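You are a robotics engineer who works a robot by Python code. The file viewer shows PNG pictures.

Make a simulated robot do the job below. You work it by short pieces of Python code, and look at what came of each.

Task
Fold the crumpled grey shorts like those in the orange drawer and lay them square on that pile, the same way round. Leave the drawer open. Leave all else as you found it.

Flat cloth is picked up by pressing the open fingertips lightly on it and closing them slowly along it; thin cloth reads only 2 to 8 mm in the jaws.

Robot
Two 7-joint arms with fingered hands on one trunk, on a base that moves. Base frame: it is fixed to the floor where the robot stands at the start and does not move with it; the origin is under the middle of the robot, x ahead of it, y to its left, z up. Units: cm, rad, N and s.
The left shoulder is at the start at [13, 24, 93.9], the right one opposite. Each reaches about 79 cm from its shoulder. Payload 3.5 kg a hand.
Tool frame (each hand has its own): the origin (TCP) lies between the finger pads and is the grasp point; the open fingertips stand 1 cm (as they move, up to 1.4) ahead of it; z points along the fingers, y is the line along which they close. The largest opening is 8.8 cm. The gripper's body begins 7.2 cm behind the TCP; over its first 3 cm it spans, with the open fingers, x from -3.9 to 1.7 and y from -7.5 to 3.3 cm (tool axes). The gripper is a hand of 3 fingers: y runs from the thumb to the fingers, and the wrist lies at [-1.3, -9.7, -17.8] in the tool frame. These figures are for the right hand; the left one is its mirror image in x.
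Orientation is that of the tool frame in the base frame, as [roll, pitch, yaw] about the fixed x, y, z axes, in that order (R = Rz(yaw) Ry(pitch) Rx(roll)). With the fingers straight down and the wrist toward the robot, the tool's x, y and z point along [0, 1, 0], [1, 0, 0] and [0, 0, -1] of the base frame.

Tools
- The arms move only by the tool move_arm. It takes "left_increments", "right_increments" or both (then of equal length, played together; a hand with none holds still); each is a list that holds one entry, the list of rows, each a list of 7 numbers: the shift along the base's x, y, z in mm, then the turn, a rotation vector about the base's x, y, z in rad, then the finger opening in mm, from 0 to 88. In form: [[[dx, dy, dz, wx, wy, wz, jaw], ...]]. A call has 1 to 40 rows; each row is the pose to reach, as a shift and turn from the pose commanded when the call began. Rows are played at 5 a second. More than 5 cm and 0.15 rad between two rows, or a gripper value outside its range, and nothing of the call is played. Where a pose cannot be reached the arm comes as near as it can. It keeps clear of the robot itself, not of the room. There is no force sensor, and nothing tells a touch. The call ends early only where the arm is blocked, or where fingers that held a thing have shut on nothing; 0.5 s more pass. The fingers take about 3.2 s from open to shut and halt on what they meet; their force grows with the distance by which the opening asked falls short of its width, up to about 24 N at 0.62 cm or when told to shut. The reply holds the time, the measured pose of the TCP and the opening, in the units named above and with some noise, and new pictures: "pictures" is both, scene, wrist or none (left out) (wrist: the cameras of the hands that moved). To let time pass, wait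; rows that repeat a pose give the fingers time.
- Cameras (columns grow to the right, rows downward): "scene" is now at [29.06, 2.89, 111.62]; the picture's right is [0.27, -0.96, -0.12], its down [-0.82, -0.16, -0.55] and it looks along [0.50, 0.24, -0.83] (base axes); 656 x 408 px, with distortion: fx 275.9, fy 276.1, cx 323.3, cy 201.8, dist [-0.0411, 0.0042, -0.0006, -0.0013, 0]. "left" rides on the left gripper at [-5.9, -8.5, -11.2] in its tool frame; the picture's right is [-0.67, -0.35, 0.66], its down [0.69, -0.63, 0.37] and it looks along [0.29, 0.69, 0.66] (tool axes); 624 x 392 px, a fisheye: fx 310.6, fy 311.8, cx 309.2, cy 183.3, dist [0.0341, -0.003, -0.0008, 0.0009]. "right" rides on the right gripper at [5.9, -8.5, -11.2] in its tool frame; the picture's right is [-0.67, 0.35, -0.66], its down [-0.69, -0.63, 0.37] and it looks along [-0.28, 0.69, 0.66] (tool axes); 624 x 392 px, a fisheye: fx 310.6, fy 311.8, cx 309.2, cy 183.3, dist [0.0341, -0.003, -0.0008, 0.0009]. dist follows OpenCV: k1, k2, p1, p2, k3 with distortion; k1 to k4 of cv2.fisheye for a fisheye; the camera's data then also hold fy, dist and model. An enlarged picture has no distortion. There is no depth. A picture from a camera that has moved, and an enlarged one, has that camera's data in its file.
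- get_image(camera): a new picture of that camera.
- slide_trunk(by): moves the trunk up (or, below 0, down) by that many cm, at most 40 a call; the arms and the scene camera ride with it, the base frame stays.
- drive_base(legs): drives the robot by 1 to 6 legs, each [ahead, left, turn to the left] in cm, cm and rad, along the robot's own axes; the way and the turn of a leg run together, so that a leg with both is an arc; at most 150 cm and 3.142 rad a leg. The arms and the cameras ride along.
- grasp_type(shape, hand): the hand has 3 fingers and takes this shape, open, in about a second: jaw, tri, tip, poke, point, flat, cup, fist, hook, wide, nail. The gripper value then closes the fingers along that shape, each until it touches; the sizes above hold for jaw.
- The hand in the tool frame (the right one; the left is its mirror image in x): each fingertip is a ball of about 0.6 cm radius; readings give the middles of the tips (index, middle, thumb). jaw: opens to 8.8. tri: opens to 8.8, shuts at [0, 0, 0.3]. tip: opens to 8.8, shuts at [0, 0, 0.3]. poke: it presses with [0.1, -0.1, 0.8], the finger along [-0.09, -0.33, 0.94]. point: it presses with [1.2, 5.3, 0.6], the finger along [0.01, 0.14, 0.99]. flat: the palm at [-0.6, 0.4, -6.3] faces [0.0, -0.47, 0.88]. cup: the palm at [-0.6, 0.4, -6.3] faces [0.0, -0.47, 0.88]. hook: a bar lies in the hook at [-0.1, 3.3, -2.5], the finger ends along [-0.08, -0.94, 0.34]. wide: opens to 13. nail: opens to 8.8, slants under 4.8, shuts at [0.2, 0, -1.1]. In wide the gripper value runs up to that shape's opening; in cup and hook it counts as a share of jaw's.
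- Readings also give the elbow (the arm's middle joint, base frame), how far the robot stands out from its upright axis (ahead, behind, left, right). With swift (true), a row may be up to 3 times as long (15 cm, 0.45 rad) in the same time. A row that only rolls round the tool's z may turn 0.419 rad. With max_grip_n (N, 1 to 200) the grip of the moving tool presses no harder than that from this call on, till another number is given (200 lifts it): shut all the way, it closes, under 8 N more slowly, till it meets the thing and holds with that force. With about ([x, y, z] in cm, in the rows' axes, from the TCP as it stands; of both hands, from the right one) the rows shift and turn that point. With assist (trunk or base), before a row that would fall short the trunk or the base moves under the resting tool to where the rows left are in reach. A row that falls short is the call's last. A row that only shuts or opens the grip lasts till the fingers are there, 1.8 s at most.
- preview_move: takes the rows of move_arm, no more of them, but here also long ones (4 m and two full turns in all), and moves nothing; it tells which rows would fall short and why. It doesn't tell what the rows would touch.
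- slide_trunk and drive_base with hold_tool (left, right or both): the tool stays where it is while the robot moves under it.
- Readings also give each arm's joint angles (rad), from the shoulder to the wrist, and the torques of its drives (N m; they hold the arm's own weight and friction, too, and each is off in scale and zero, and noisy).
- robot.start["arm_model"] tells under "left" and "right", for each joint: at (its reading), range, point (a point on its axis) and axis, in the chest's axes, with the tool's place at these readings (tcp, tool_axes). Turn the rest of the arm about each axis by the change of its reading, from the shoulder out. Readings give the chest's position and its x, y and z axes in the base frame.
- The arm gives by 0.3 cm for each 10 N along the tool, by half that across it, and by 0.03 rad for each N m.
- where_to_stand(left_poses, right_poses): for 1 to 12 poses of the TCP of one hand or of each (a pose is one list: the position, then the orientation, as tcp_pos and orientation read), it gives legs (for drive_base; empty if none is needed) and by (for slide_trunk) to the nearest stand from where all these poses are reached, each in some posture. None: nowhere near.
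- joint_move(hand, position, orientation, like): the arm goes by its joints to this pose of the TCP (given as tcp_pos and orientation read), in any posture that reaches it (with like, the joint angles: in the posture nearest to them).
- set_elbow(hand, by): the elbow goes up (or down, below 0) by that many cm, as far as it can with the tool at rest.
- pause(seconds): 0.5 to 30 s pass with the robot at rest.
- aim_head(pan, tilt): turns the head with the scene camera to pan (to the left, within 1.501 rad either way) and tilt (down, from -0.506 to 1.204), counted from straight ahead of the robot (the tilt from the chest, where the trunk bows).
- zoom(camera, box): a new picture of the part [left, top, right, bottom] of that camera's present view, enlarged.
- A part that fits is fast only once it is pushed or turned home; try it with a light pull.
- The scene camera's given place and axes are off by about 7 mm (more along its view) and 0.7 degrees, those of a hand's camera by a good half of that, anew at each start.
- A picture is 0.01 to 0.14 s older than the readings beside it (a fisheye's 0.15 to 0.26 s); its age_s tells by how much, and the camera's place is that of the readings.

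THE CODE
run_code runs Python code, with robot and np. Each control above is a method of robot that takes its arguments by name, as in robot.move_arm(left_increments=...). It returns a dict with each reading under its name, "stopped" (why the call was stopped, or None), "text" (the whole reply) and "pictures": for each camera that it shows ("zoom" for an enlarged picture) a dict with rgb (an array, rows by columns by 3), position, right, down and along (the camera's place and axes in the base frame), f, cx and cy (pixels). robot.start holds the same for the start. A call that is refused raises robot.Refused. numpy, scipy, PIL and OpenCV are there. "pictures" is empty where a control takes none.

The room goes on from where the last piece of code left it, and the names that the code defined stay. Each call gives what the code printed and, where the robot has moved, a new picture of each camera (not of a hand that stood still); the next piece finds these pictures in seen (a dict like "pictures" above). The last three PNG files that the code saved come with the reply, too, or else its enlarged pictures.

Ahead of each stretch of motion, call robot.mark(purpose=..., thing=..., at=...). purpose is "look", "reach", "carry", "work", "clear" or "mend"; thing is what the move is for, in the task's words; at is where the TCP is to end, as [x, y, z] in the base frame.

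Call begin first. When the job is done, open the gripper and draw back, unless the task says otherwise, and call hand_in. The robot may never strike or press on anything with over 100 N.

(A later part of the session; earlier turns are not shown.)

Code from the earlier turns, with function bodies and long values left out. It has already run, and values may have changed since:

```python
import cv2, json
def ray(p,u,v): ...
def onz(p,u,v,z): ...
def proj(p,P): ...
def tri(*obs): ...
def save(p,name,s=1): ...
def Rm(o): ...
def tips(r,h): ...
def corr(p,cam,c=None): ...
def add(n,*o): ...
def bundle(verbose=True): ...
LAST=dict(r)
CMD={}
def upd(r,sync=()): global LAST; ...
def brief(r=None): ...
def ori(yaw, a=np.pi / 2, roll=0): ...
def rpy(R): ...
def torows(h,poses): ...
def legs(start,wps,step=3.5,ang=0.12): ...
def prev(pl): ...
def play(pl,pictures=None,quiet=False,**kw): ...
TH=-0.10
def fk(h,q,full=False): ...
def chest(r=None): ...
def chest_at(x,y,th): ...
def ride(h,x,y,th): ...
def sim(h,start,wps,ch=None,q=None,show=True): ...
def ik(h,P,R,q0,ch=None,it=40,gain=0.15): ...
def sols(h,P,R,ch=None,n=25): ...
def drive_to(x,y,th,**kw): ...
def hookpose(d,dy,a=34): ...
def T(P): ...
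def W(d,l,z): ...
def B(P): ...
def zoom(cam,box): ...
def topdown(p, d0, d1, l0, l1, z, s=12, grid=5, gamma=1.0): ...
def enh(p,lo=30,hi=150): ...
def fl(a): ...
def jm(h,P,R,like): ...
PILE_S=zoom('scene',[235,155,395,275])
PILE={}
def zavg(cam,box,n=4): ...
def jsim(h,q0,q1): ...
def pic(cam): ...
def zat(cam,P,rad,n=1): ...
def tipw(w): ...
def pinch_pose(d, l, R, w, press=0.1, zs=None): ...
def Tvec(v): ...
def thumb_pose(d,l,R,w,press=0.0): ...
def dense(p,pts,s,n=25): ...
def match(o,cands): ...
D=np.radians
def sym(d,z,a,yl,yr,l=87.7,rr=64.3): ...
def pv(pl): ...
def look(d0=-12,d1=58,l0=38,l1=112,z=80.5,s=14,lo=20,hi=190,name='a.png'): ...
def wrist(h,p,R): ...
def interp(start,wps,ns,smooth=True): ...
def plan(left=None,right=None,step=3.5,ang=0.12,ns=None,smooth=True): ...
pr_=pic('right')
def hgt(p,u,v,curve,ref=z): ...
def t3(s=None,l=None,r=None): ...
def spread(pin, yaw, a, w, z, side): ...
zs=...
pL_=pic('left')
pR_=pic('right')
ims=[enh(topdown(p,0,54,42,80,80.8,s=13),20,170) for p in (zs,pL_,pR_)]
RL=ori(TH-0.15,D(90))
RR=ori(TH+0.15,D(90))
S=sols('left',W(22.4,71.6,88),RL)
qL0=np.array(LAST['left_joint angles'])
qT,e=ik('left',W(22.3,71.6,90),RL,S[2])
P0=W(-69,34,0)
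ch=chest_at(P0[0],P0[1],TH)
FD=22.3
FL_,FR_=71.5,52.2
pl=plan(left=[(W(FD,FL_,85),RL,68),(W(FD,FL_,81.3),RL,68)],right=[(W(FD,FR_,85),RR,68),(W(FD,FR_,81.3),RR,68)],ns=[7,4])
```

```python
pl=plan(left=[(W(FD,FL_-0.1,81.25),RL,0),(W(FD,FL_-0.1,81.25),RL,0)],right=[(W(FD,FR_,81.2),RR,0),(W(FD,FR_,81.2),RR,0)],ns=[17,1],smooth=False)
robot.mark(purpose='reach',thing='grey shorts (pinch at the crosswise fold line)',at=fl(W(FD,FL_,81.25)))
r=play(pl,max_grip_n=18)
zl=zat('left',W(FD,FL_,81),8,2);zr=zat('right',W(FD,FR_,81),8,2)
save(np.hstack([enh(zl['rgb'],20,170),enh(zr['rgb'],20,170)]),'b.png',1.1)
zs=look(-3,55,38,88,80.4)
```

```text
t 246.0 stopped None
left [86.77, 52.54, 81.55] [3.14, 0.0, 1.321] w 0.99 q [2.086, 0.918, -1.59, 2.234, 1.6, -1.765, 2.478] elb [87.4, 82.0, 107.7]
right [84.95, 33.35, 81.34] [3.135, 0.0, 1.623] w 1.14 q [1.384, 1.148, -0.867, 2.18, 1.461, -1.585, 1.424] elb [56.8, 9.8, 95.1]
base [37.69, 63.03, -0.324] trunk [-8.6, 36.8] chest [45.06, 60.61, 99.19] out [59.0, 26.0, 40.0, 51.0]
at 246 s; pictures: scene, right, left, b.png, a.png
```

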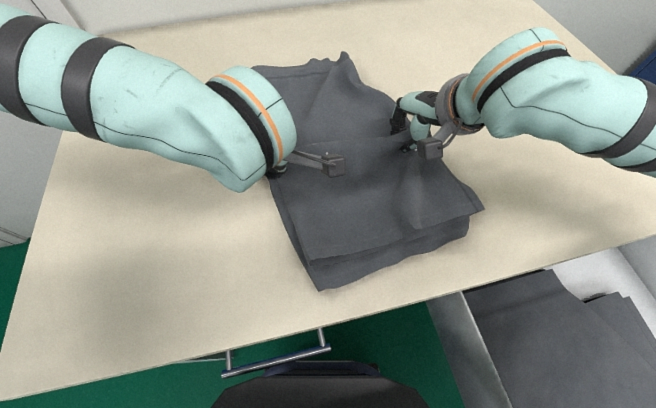

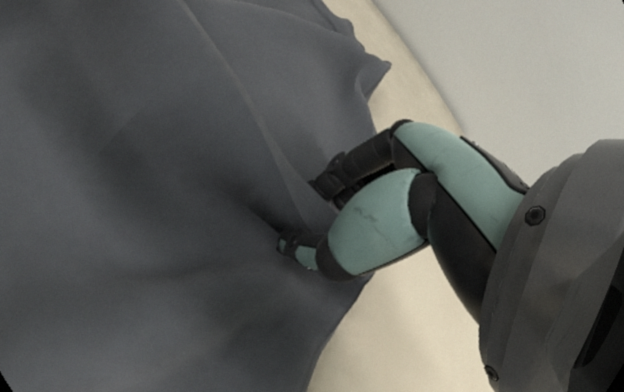

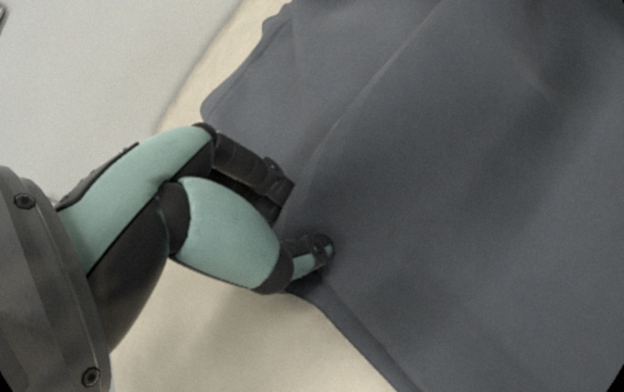

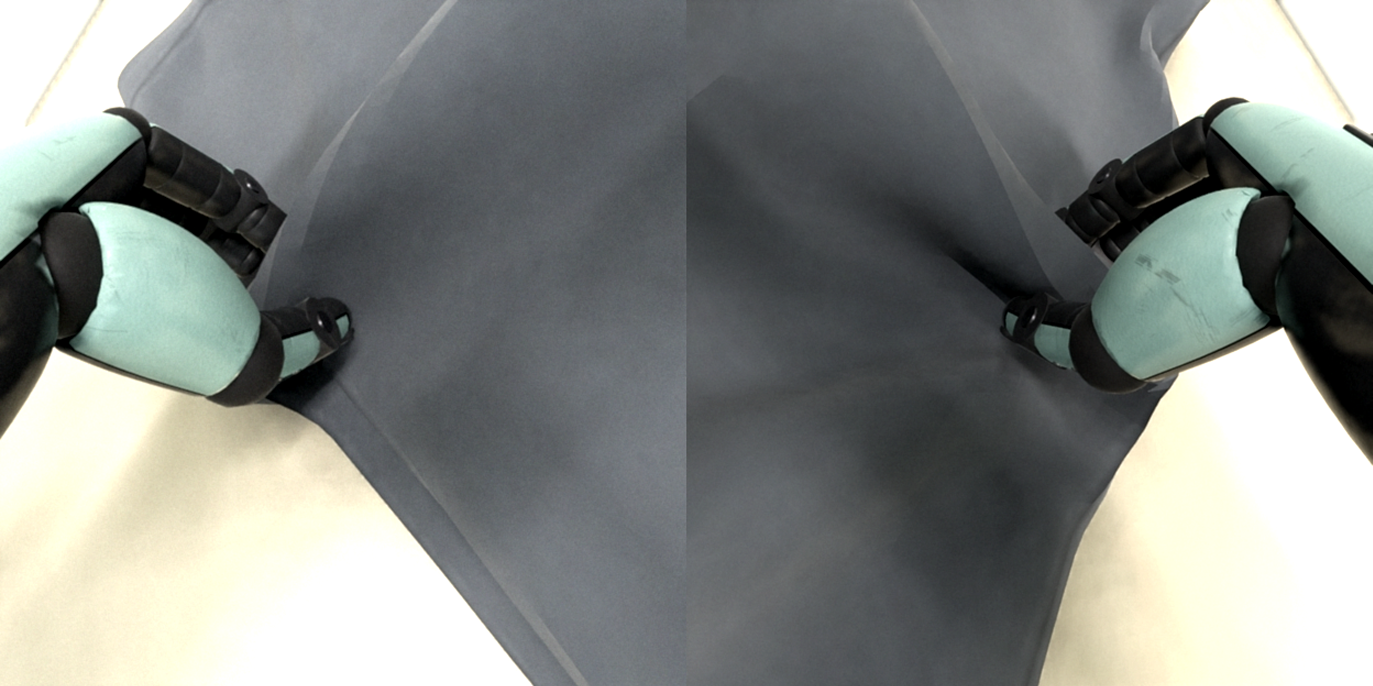

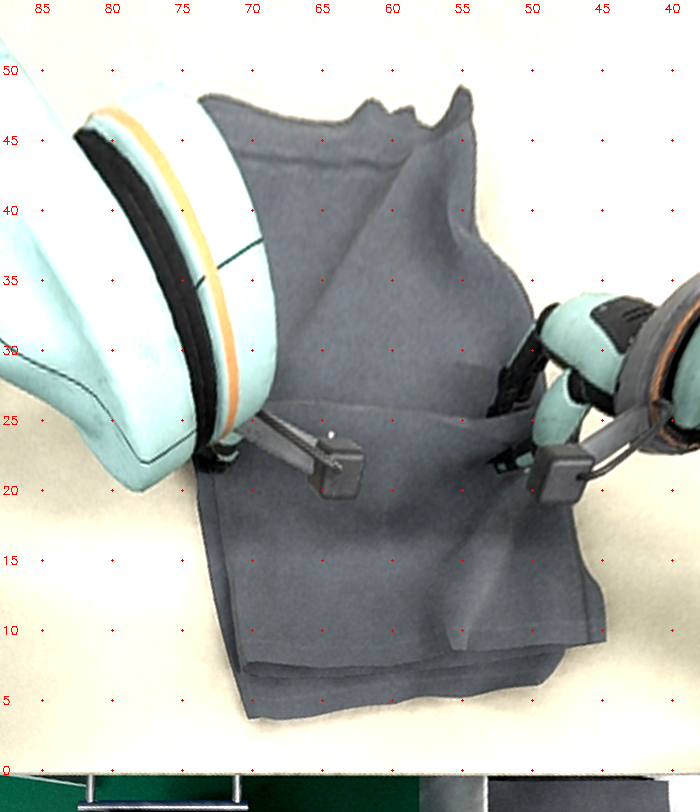

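```python
pl=plan(left=[(W(FD,FL_,92),RL,0)],right=[(W(FD,FR_-0.2,92),RR,0)],ns=[8])
if pv(pl):
    robot.mark(purpose='work',thing='grey shorts (crosswise fold)',at=fl(W(FD,FL_,92)))
    r=play(pl)
    zs=zat('scene',W(20,62,86),22,3);save(enh(zs['rgb'],20,170),'a.png',1.5)
```

```text
['every row is in reach']
t 248.7 stopped None
left [86.78, 52.47, 92.02] [-3.142, 0.0, 1.321] w 0.99 q [2.313, 1.007, -1.487, 2.175, 1.925, -1.806, 2.335] elb [84.8, 83.7, 114.0]
right [84.94, 33.06, 91.85] [3.138, -0.002, 1.623] w 1.06 q [1.653, 1.215, -0.824, 2.121, 1.815, -1.728, 1.436] elb [57.5, 10.0, 101.7]
base [37.69, 63.03, -0.324] trunk [-8.6, 36.8] chest [45.17, 60.55, 99.17] out [59.0, 26.0, 41.0, 51.0]
at 249 s; pictures: scene, right, left, a.png
```

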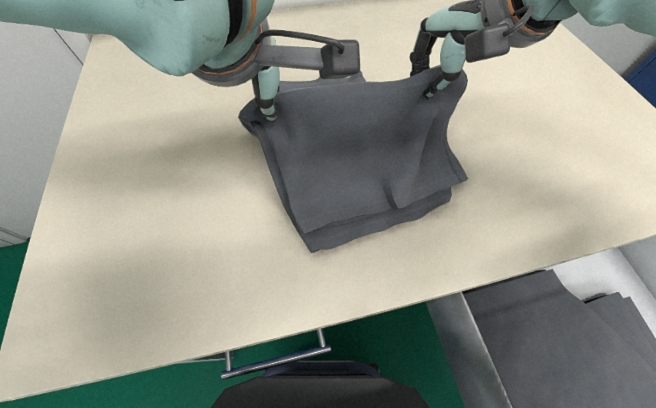

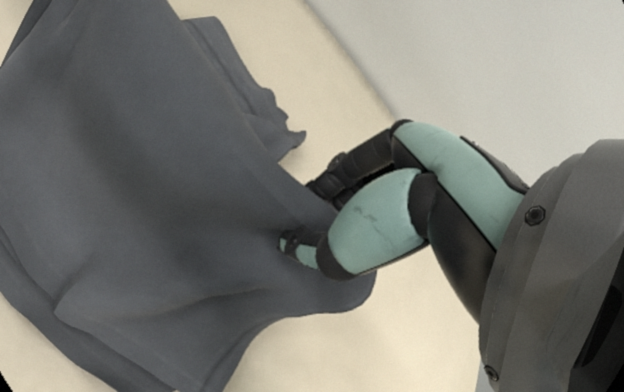

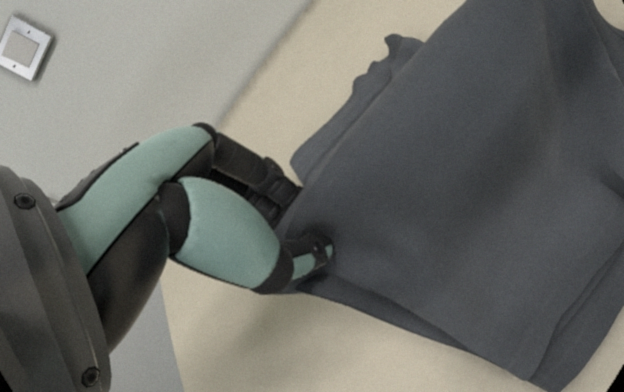

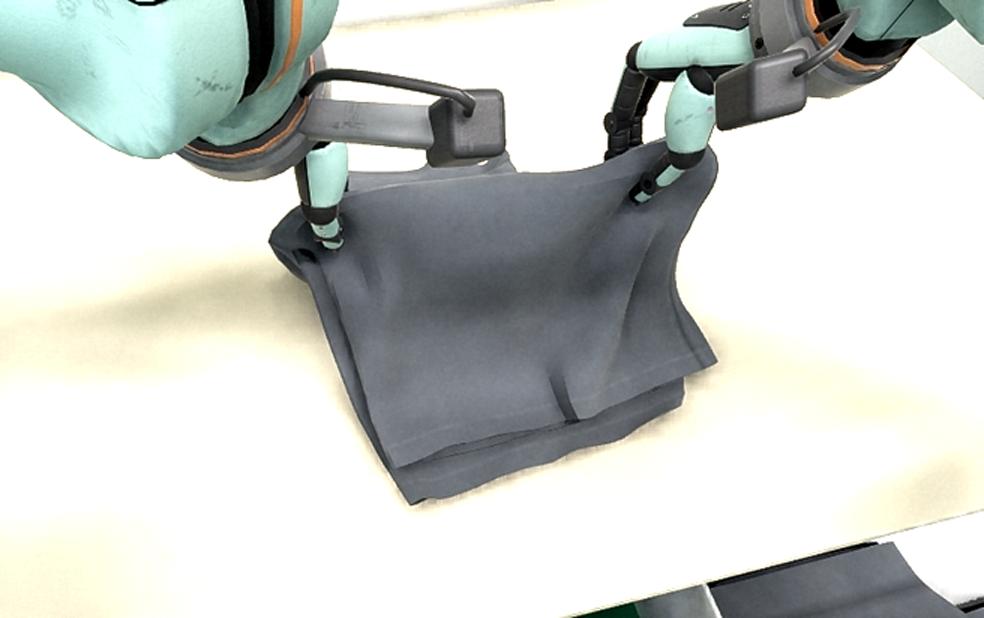

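```python
robot.mark(purpose='carry',thing='grey shorts',at=fl(W(FD,FL_,108)))
r=upd(robot.slide_trunk(by=16),('left','right'));brief(r)
print(T(CMD['left'][0]),T(CMD['right'][0]),CMD['left'][2],CMD['right'][2])
zs=zat('scene',W(22,62,97),22,3);save(enh(zs['rgb'],20,170),'a.png',1.5)
```

```text
t 251.3 stopped None
left [86.92, 52.42, 107.75] [-3.14, -0.005, 1.321] w 0.99 q [2.051, 0.881, -1.623, 1.937, 1.747, -1.545, 2.096] elb [78.5, 84.2, 132.2]
right [85.11, 32.96, 107.65] [-3.136, -0.004, 1.621] w 1.03 q [1.497, 1.072, -1.035, 1.84, 1.688, -1.484, 1.192] elb [53.0, 13.7, 120.9]
base [37.69, 63.03, -0.324] trunk [-24.6, 20.8] chest [38.53, 62.79, 116.97] out [59.0, 26.0, 40.0, 49.0]
[ 22.41  71.45 107.75] [ 22.55  51.91 107.65] 0.0 0.0
at 252 s; pictures: scene, right, left, a.png
```

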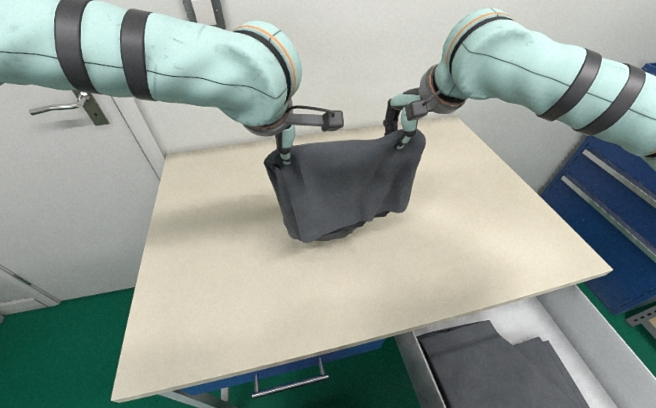

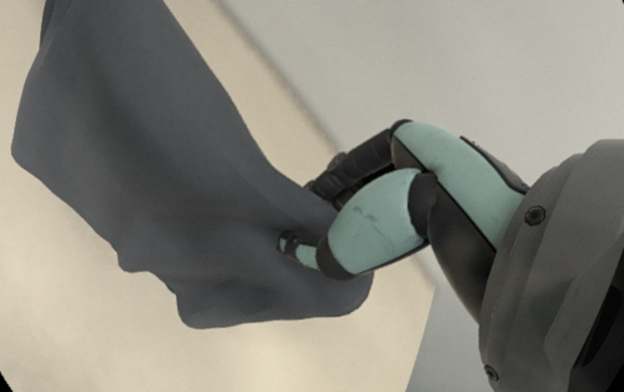

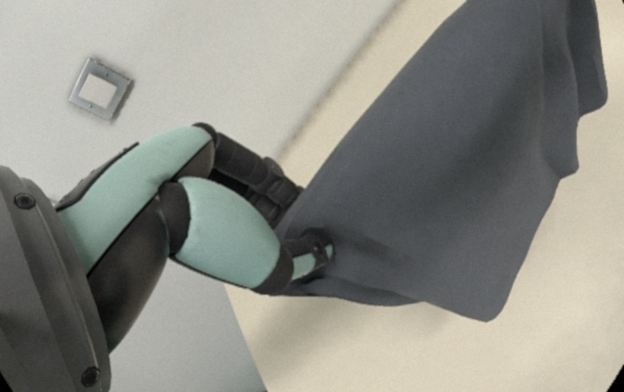

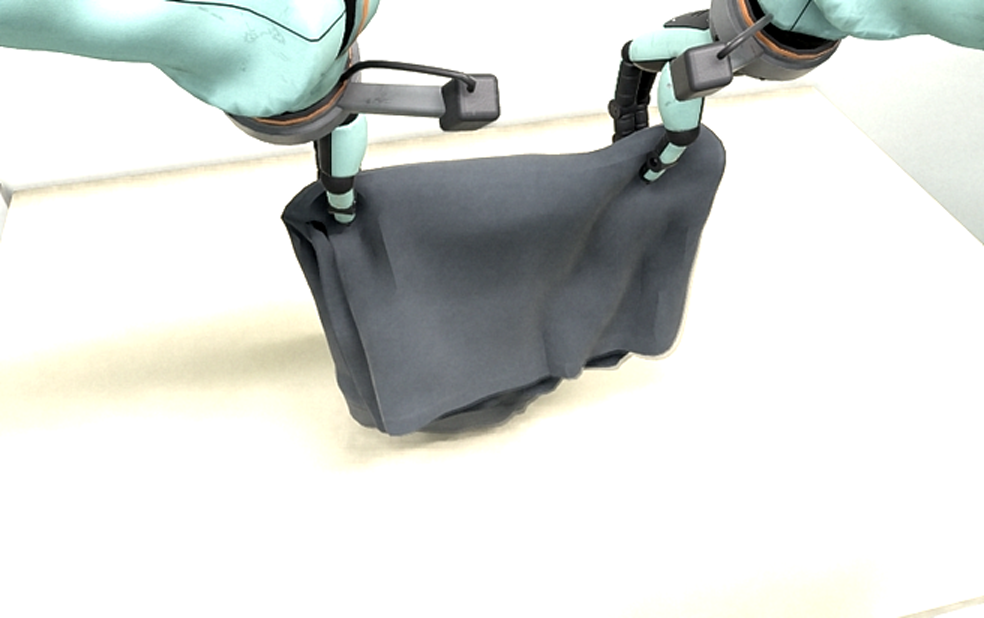

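```python
zb=zat('scene',W(20,64,87),14,5);save(enh(zb['rgb'],15,140),'a.png',1.5)
print('cam',T(zs['position']))
for n,(u,v),zz in[('band end',(460,433),84),('band end2',(520,412),84.5),('left bottom',(355,425),86),('hem in',(390,435),91.5),('hem mid',(570,378),92),('hem out',(665,355),92.5),('fold L tip',(282,218),108),('fold R tip',(724,150),109)]:
    print(n,T(onz(zs,u/1.5,v/1.5,zz)))
for (bd,bl,rel) in[(-70,34,0),(-69,49,-0.224)]:
    P0=W(bd,bl,0);ch=chest_at(P0[0],P0[1],TH+rel);print('---',bd,bl,rel)
    for h,l,yw in(('left',43.2,-0.15),('right',23.7,0.15)):
        print(h);R1=ori(TH+yw,D(90));q=np.array(LAST[h+'_joint angles'])
        sim(h,[W(-18,l,108),R1,0],[(W(-18,l,107),R1,0),(W(-2,l,90),R1,0),(W(-14,l,80),R1,0),(W(-26.5,l,67),R1,0)],ch=ch,q=q)
```

```text
cam [-13.53  73.57 136.58]
band end [20.44 64.43 84.  ]
band end2 [21.01 59.08 84.5 ]
left bottom [21.84 72.85 86.  ]
hem in [16.58 70.63 91.5 ]
hem mid [18.14 56.61 92.  ]
hem out [18.23 49.03 92.5 ]
fold L tip [ 21.91  75.14 108.  ]
fold R tip [ 20.89  47.69 109.  ]
--- -70 34 0
left
[ 43.9   28.35 107.  ] err 0.00 q [ 1.88  1.03 -1.51  1.93  1.63 -1.38  1.68] elbow [ 26.05  59.08 128.52] wrist [ 34.83  31.98 124.79]
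[59.82 26.75 90.  ] err 0.00 q [ 1.46  0.55 -1.36  1.    1.35 -1.02  1.07] elbow [ 29.97  49.41 113.43] wrist [ 50.75  30.38 107.79]
[47.88 27.95 80.  ] err 0.00 q [ 1.17  0.69 -1.37  1.53  0.91 -1.15  1.57] elbow [ 26.89  56.09 106.89] wrist [38.81 31.58 97.79]
[35.44 29.19 67.  ] err 0.00 q [ 0.73  0.6  -1.32  1.63  0.42 -1.21  1.73] elbow [18.55 58.11 95.98] wrist [26.38 32.82 84.79]
right
[ 41.95   8.94 107.  ] err 0.00 q [ 1.6   1.   -1.16  1.93  1.63 -1.64  1.67] elbow [ 18.98 -18.12 122.28] wrist [ 32.34   7.2  124.78]
[57.87  7.35 90.  ] err 0.00 q [ 1.37  0.54 -1.17  1.01  1.26 -1.11  1.02] elbow [ 23.45  -8.51 111.1 ] wrist [ 48.26   5.6  107.78]
[45.93  8.54 80.  ] err 0.00 q [ 1.07  0.68 -1.22  1.54  0.89 -1.21  1.46] elbow [ 18.19 -14.47 104.44] wrist [36.32  6.8  97.78]
[33.49  9.79 67.  ] err 0.00 q [ 0.66  0.61 -1.23  1.64  0.41 -1.19  1.63] elbow [  9.46 -14.62  94.97] wrist [23.89  8.04 84.78]
--- -69 49 -0.224
left
[ 43.9   28.35 107.  ] err 0.00 q [ 2.    0.87 -1.6   1.89  1.71 -1.54  2.06] elbow [ 35.22  60.1  130.68] wrist [ 34.83  31.97 124.79]
[59.82 26.75 90.  ] err 0.00 q [ 1.49  0.56 -1.43  1.1   1.28 -1.18  1.48] elbow [ 37.15  54.86 114.22] wrist [ 50.75  30.38 107.79]
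[47.88 27.95 80.  ] err 0.00 q [ 1.22  0.58 -1.41  1.52  0.95 -1.4   1.93] elbow [ 35.56  58.72 106.63] wrist [38.81 31.57 97.79]
[35.44 29.19 67.  ] err 0.00 q [ 0.76  0.39 -1.33  1.53  0.49 -1.51  2.03] elbow [26.69 60.02 94.05] wrist [26.38 32.82 84.79]
right
[ 41.95   8.94 107.  ] err 0.00 q [ 1.49  1.04 -1.04  1.79  1.66 -1.46  1.16] elbow [  9.72  -9.89 120.09] wrist [ 32.34   7.19 124.78]
[57.87  7.35 90.  ] err 0.00 q [ 1.4   0.39 -1.02  0.63  1.43 -1.    0.4 ] elbow [ 19.74   4.05 110.89] wrist [ 48.26   5.59 107.78]
[45.93  8.54 80.  ] err 0.00 q [ 1.04  0.69 -1.11  1.37  1.03 -0.98  0.91] elbow [ 10.85  -4.92 104.06] wrist [36.32  6.79 97.78]
[33.49  9.79 67.  ] err 0.00 q [ 0.63  0.71 -1.1   1.54  0.54 -0.84  1.08] elbow [ 1.2  -5.3  96.32] wrist [23.89  8.04 84.78]
at 254 s; pictures: a.png
```

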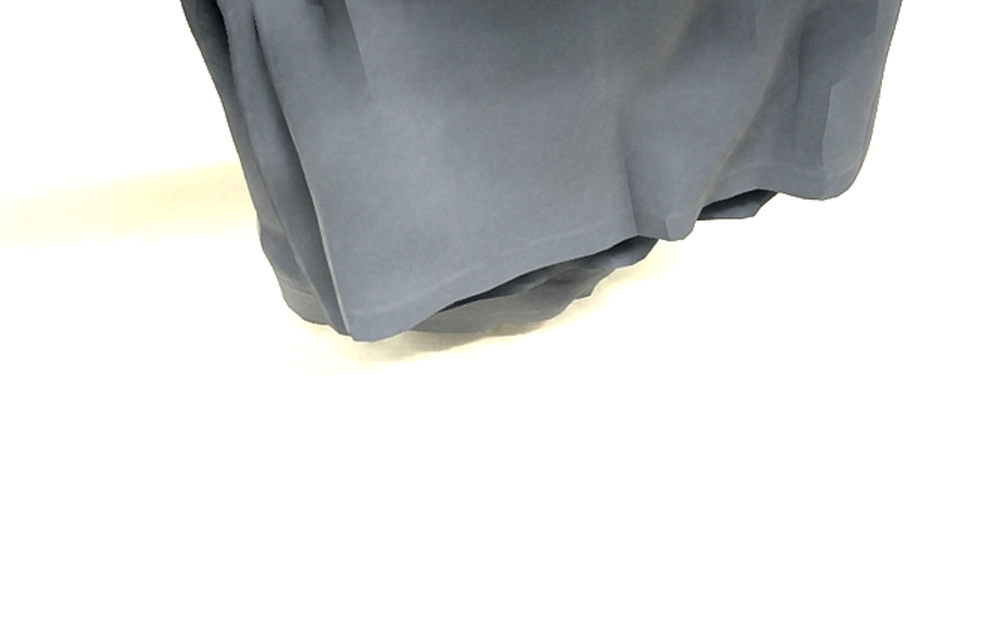

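```python
for uv in[(228,55),(248,60),(300,45),(420,92)]:
    try: print(uv,T(onz(pr_,uv[0],uv[1],0)))
    except Exception as e: print(e)
save(enh(topdown(pr_,-150,60,40,300,0,s=3.5,grid=20),0,200),'a.png',1)
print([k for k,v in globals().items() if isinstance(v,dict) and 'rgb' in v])
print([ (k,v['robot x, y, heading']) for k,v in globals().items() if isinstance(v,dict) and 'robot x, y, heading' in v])
for k,v in list(globals().items()):
    if isinstance(v,dict) and 'rgb' in v and 'position' in v: print(k,T(np.array(v['position'])).round(0),end='; ')
```

```text
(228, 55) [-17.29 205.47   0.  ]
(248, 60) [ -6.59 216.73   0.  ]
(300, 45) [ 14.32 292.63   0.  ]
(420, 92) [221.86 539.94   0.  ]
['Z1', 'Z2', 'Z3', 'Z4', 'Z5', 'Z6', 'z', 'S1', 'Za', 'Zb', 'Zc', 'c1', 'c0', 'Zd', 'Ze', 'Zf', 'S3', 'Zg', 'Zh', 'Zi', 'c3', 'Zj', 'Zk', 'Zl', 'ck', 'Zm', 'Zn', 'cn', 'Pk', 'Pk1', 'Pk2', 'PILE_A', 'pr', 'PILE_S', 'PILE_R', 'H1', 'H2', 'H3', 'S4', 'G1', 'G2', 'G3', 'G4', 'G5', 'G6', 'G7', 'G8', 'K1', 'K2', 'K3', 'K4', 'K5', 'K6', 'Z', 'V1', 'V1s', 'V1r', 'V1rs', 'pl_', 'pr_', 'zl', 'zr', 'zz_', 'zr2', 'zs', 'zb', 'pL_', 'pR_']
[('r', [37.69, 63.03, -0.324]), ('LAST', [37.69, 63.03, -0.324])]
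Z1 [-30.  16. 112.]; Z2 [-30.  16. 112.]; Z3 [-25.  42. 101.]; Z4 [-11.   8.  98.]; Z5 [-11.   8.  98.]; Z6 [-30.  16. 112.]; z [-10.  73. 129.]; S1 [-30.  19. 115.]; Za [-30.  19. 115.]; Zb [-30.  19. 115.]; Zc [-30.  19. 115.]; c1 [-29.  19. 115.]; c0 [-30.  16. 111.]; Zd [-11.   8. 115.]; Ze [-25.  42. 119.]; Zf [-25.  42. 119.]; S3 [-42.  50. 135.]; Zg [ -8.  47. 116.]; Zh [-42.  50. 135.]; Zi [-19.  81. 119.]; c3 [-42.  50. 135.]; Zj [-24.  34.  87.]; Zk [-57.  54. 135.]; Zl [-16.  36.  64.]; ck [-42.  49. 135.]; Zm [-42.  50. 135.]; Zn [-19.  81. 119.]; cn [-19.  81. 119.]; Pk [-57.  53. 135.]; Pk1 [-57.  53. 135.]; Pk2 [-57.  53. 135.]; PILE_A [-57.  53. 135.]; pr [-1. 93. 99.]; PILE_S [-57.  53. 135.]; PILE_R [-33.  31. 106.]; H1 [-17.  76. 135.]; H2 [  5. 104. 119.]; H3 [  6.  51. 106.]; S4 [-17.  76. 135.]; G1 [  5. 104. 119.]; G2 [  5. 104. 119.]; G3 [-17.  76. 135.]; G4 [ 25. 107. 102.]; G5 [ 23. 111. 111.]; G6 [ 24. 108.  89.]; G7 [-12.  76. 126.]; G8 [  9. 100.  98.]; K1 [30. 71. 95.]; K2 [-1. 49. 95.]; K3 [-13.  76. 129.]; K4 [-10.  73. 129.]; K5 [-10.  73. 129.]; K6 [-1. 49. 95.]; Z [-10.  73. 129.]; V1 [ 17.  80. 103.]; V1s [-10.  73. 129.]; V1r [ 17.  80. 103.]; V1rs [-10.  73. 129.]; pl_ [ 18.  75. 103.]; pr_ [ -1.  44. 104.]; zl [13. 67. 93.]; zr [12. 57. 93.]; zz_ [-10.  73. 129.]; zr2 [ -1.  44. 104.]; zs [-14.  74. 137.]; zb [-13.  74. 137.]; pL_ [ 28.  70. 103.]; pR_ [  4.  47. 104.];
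at 254 s; pictures: a.png
```

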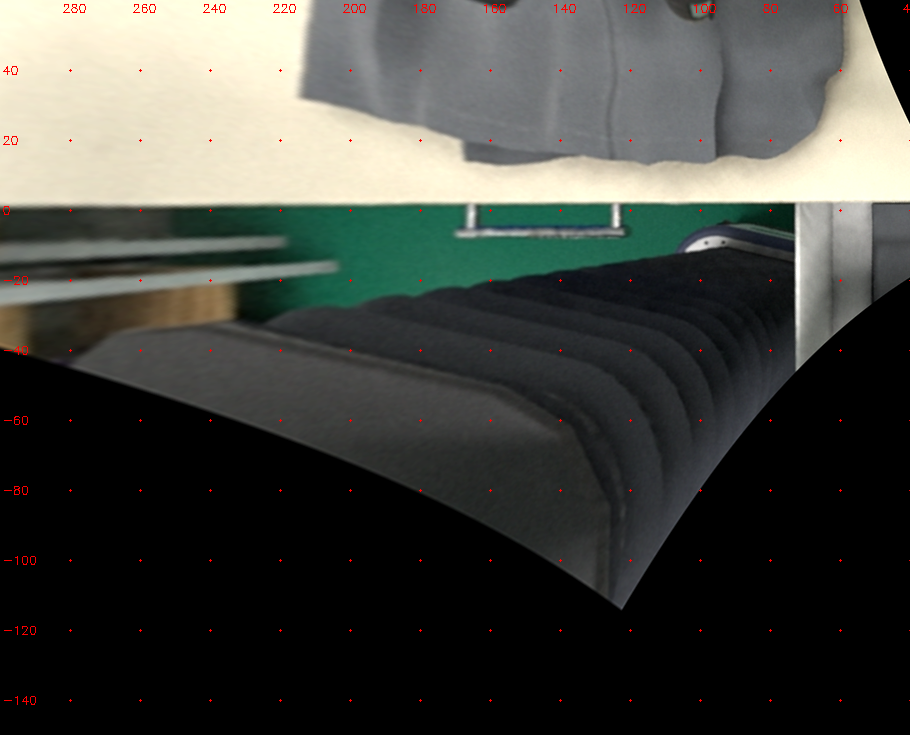

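```python
def leg(a,b):
    d=np.array(b[:2])-a[:2];bt=a[2];dt=b[2]-bt;c,s=np.cos(bt),np.sin(bt);l=np.array([c*d[0]+s*d[1],-s*d[0]+c*d[1]])
    if abs(dt)>1e-4:
        A=np.array([[np.sin(dt),-(1-np.cos(dt))],[1-np.cos(dt),np.sin(dt)]])/dt;l=np.linalg.solve(A,l)
    return [float(l[0]),float(l[1]),float(dt)]
pts=[np.array(LAST['robot x, y, heading'])]+[np.array([*W(d,l,0)[:2],TH+t]) for d,l,t in[(-63,76,-0.16),(-71,61,-0.08),(-71,37.4,0)]]
L=[leg(a,b) for a,b in zip(pts,pts[1:])];print(L)
robot.mark(purpose='carry',thing='grey shorts',at=fl(W(-20.5,43,107.7)))
r=upd(robot.drive_base(legs=L),('left','right'));brief(r)
print(T(CMD['left'][0]),T(CMD['right'][0]),'base',T(np.array([*r['robot x, y, heading'][:2],0])))
zs=zat('scene',W(-14,33,80),36,3);save(enh(zs['rgb'],10,170),'a.png',1.5)
```

```text
[[-34.51079933203427, -7.821391716247478, 0.064], [-6.148425426449433, -15.854054605807297, 0.08000000000000002], [0.9440000000000165, -23.587411990550937, 0.07999999999999999]]
t 259.0 stopped None
left [40.82, 28.83, 107.99] [3.142, -0.004, 1.55] w 0.99 q [2.053, 0.885, -1.621, 1.937, 1.752, -1.545, 2.093] elb [25.5, 58.1, 132.2]
right [43.46, 9.49, 107.77] [-3.142, -0.005, 1.85] w 1.03 q [1.497, 1.073, -1.033, 1.841, 1.688, -1.482, 1.194] elb [16.6, -16.5, 120.9]
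base [-9.79, 28.01, -0.097] trunk [-24.6, 20.8] chest [-8.66, 27.94, 116.98] out [59.0, 24.0, 39.0, 49.0]
[-21.11  43.38 107.99] [-16.55  24.4  107.77] base [-71.38  37.51   0.  ]
at 260 s; pictures: scene, right, left, a.png
```

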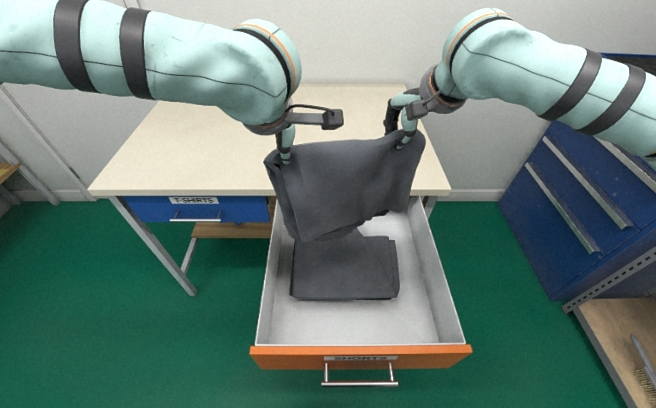

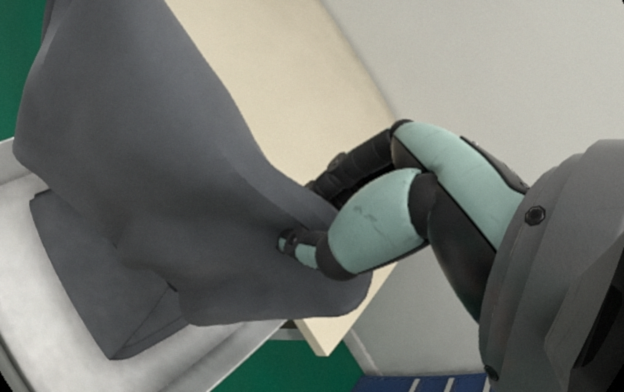

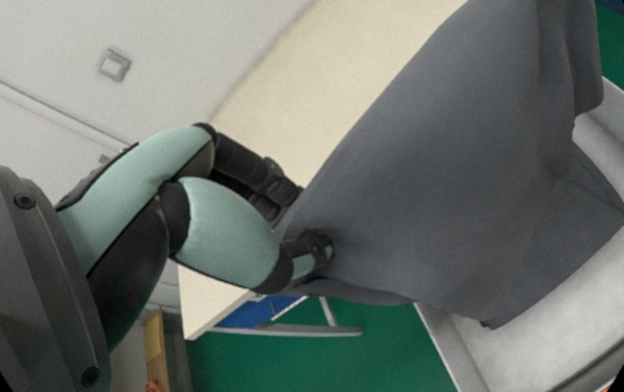

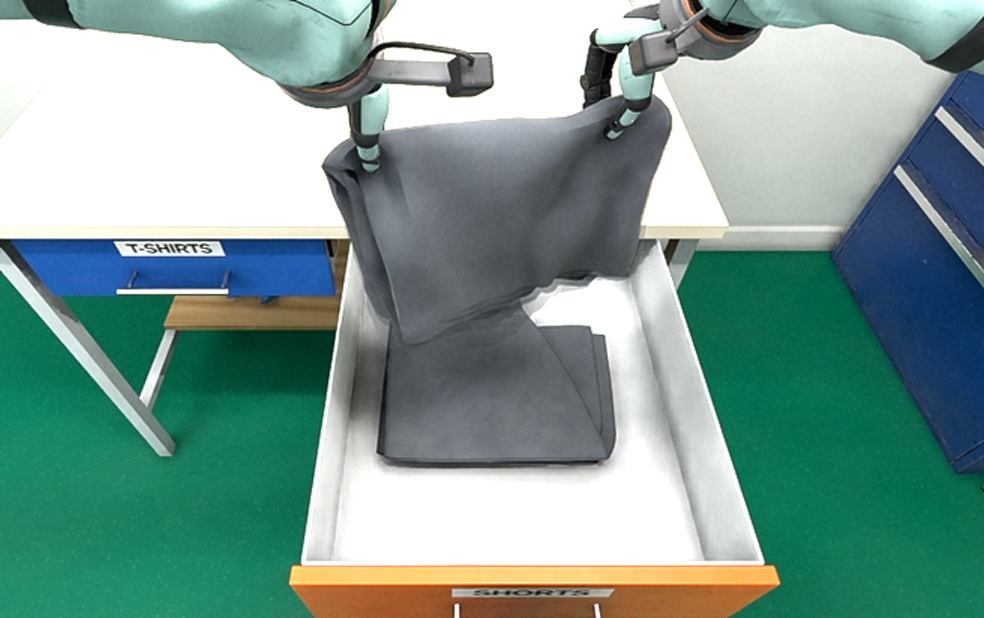

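```python
zs=zat('scene',W(-14,33,72),26,3)
a=enh(topdown(zs,-45,8,0,60,65.2,s=15),10,150);b=enh(topdown(zs,-45,8,0,60,80.1,s=15),10,250)
save(np.hstack([a,b]),'a.png',0.9)
save(enh(topdown(PILE_S,-45,8,0,60,65.2,s=15),10,150),'b.png',1)
p=pic('scene');print(T(p['position']))
for n,uv,zz in[('edge L',(100,191),80.1),('edge R',(448,191),80.1)]:print(n,T(onz(p,*uv,zz)))
zt=zat('scene',W(0,2,79),6,2);im=zt['rgb'].copy()
for P in(W(0,0,80.1),W(0,5,80.1),W(0,0,77.4)):
    u,v=proj(zt,[P])[0];cv2.circle(im,(int(u),int(v)),3,(255,0,0),-1)
save(im,'c.png',1)
```

```text
[-56.47  37.48 136.58]
edge L [ -1.03 103.18  80.1 ]
edge R [-1.41  1.63 80.1 ]
at 262 s; pictures: a.png, b.png, c.png
```

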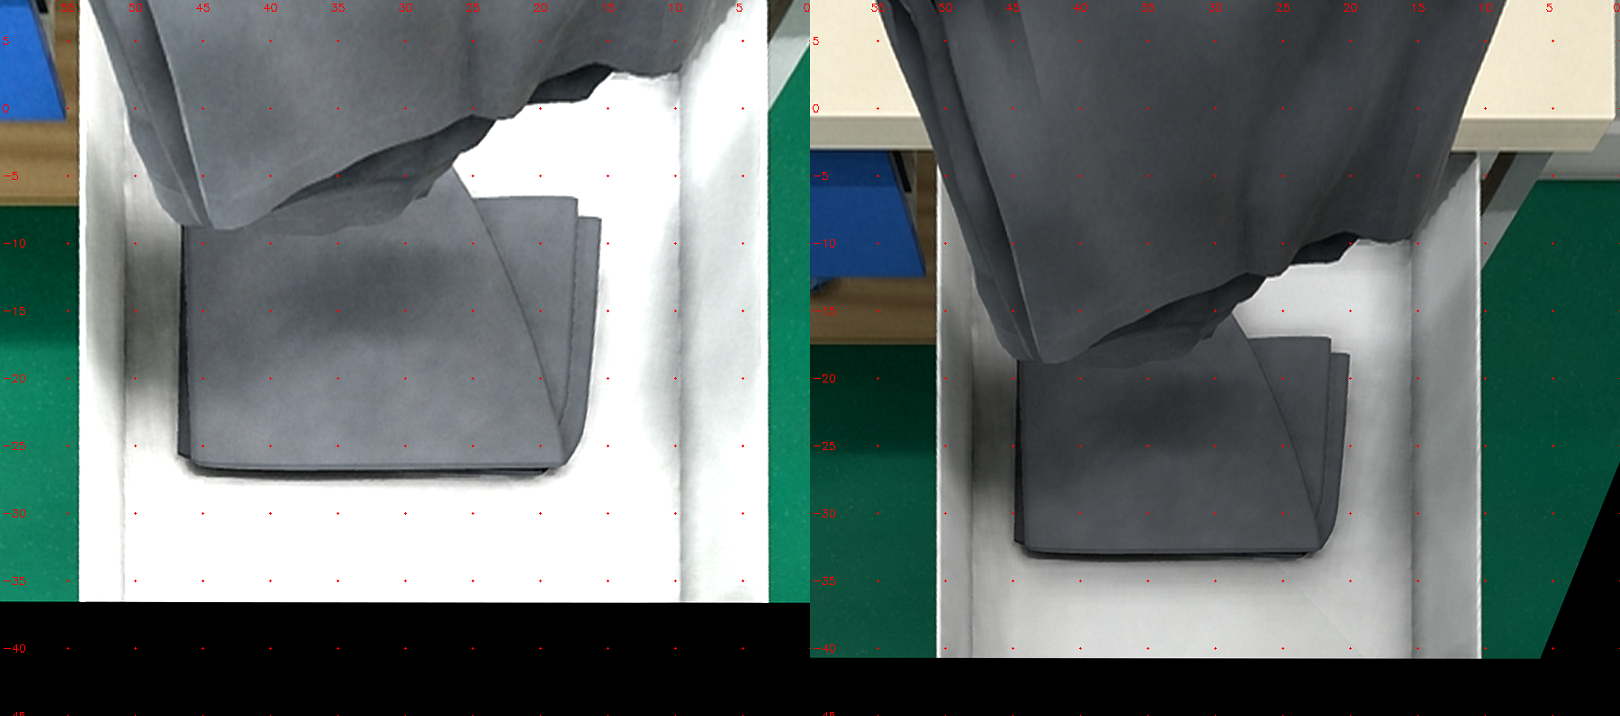

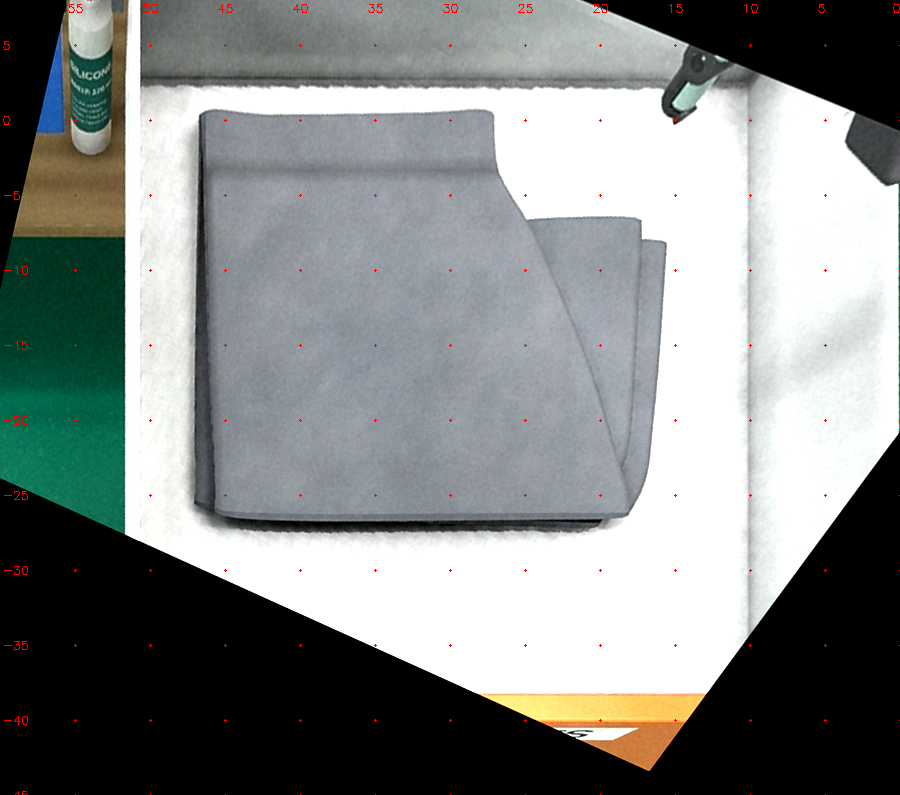

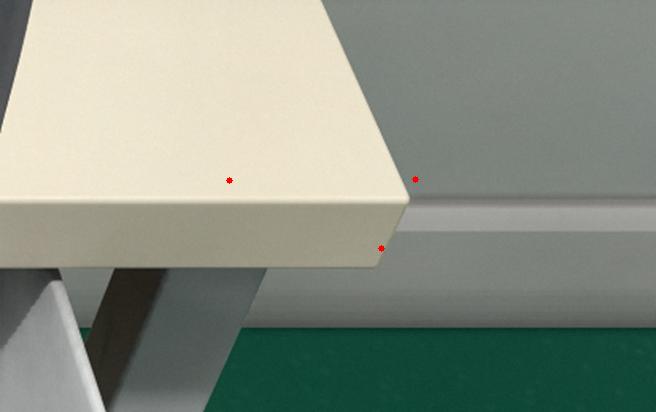

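```python
import time
def cloth2d(path,P,dt=4e-4,nA=24,nB=17,nC=14,snaps=12,settle=0.8):
    # path: list of (t,d,z,a_deg); P: list of (lb,mu_cloth,mu_table)
    path=np.array(path,float);P=np.array(P,float);nb=len(P)
    ns=[nA+2,nB+2,nC+2];st=np.cumsum([0]+ns);N=st[-1];cid=np.repeat([0,1,2],ns);idx=np.concatenate([np.arange(n) for n in ns])
    m=np.where(cid==0,2.,1.);m[st[1]-4:st[1]]*=1.4;kb=np.where(cid==0,2.,1.);kb[st[1]-4:st[1]-1]*=3
    seg=(cid[:-1]==cid[1:]).astype(float);bend=seg[:-1]*seg[1:]*kb[1:-1]
    Bk=981*P[:,0,None]**3*bend;mu=P[:,1,None];mut=P[:,2,None];off=np.array([0.45,-0.2,-0.7])[cid];fix=idx<2
    ts=np.arange(-settle,path[-1,0]+0.9,dt)
    from scipy.ndimage import gaussian_filter1d as gf
    tr=np.stack([gf(np.interp(ts,path[:,0],path[:,k]),0.08/dt,mode='nearest') for k in(1,2,3)],1)
    def clamp(k):
        a=np.radians(tr[k,2]);e=np.exp(-1j*a);return (tr[k,0]+1j*tr[k,1])+e*(idx[fix]-1)+1j*e*off[fix]
    a0=np.radians(tr[0,2]);x=np.zeros(N,complex)
    for c in range(3):
        an=a0+(np.pi/2-a0)*np.clip((np.arange(ns[c]-1)-0.5)/(7-1.2*c),0,1)
        x[st[c]:st[c+1]]=clamp(0)[2*c]+np.concatenate([[0],np.cumsum(np.exp(-1j*an))])
    x=np.tile(x,(nb,1));v=np.zeros_like(x);out=[];tt=np.linspace(0,path[-1,0],snaps-1).tolist()+[ts[-1]-dt]
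    ok=((cid[:,None]!=cid[None,:-1])|(abs(idx[:,None]-idx[None,:-1]-0.5)>3))&(seg[None]>0)&(idx[:,None]>2)&(idx[None,:-1]>0);bi=np.arange(nb)[:,None]
    rad=np.where(cid==0,0.5,0.35)
    def box(x,x0,x1,z0,z1):
        q=np.clip(x.real,x0,x1)+1j*np.clip(x.imag,z0,z1);d=x-q;r=abs(d)+1e-9;return r,d/r
    for k,t in enumerate(ts):
        e=x[:,1:]-x[:,:-1];L=abs(e);u=e/L;dv=v[:,1:]-v[:,:-1]
        fs=(3e6*(L-1)+150*(dv*u.conj()).real)*u*seg
        an=np.angle(u[:,1:]*u[:,:-1].conj());om=(dv*u.conj()).imag;M=Bk*(an+0.004*np.clip(27/P[:,0,None]**3,0,1)*(om[:,1:]-om[:,:-1]))
        tq=np.zeros_like(L);tq[:,:-1]-=M;tq[:,1:]+=M;fs=fs+1j*u*tq/L
        f=np.zeros_like(x);f[:,:-1]+=fs;f[:,1:]-=fs;f=f-981j*m-(12 if t<-0.2 else 1.5)*m*v
        if k%10==0:
            mid=(x[:,1:]+x[:,:-1])/2;J=np.where(ok,abs(x[:,:,None]-mid[:,None,:]),99);Jm=J.min(2)<2.5;J=J.argmin(2)
        p0=x[bi,J];ee=e[bi,J];s=np.clip(((x-p0)*ee.conj()).real/abs(ee)**2,0,1);d=x-p0-s*ee;r=abs(d)+1e-9;n=d/r
        Nf=3e5*np.maximum(rad+rad[J]-r,0)*Jm;vr=v-(v[bi,J]*(1-s)+v[bi,J+1]*s);vt=(vr*(1j*n).conj()).real
        fc=n*(Nf-(Nf>0)*100*(vr*n.conj()).real)-1j*n*np.clip(vt*500,-mu*Nf,mu*Nf)
        f+=fc;np.add.at(f,(bi,J),-fc*(1-s));np.add.at(f,(bi,J+1),-fc*s)
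        for bx,mm in(((-26.2,0.2,50,65.2),mu),((-0.2,99,77.8,79.7),mut),((-99,99,50,61.7),mut),((6.3,9,50,75),mut)):
            r,n=box(x,*bx);Nf=6e5*np.maximum(rad+(0.4 if bx[2]>70 else 0.3)-r,0);vt=(v*(1j*n).conj()).real
            f+=n*(Nf-(Nf>0)*300*(v*n.conj()).real)-1j*n*np.clip(vt*1200*m,-mm*Nf,mm*Nf)
        v+=f/m*dt;c=clamp(k);v[:,fix]=(c-x[:,fix])/dt;x+=v*dt
        if tt and t>=tt[0]: tt.pop(0);out.append(x.copy())
    return out,st
def draw(out,st,rows,s=3.4):
    R=[]
    for b in rows:
        row=[]
        for x in out:
            im=np.full((int(52*s),int(46*s),3),255,np.uint8);f=lambda z:np.stack([(np.real(z)+33)*s,(112-np.imag(z))*s],-1).astype(np.int32)
            for a,c in((-26.5+62j,0.5+65.5j),(-0.6+77.4j,30+80.1j)): cv2.rectangle(im,tuple(map(int,f(a))),tuple(map(int,f(c))),(190,190,190),-1)
            for c,col in enumerate([(220,0,0),(0,140,0),(0,0,220)]): cv2.polylines(im,[f(x[b,st[c]:st[c+1]])],False,col,1,cv2.LINE_AA)
            im[:,-1]=0;im[-1]=0;row.append(im)
        R.append(np.hstack(row))
    return np.vstack(R)
PP=[(2.2,0.9,0.3),(3,0.5,0.3),(3,0.9,0.5),(4,0.7,0.4)]
t0=time.time()
oA,st=cloth2d([(0,-7,90,40),(0.4,-9,86,40),(1.2,-15,79,50),(2.2,-24,68.3,80),(2.5,-24.5,67.8,85)],PP,snaps=10)
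print(time.time()-t0);save(draw(oA,st,range(4)),'a.png',1)
print([np.round(oA[-1][:,i-1].real,1) for i in st[1:]])
oB,st=cloth2d([(0,12,104,35),(0.6,4,97,35),(1.3,-5,87,40),(1.7,-9,80,45),(2.1,-16,73.5,60),(2.6,-24,68.3,82),(2.8,-24.5,67.8,85)],PP,snaps=10)
save(draw(oB,st,range(4)),'b.png',1);print([np.round(oB[-1][:,i-1].real,1) for i in st[1:]])
```

```text
5.376361846923828
[array([-8.2, -0.4, -0.7, -0.3]), array([-9. , -8.2, -8.7, -8.3]), array([-14.2, -27.5, -20.6, -18.9])]
[array([-0.3, -0.3, -0.3, -0.4]), array([-8.3, -8.2, -8.2, -8.3]), array([-12.2, -12.1, -12.1, -12.1])]
at 262 s; pictures: a.png, b.png
```

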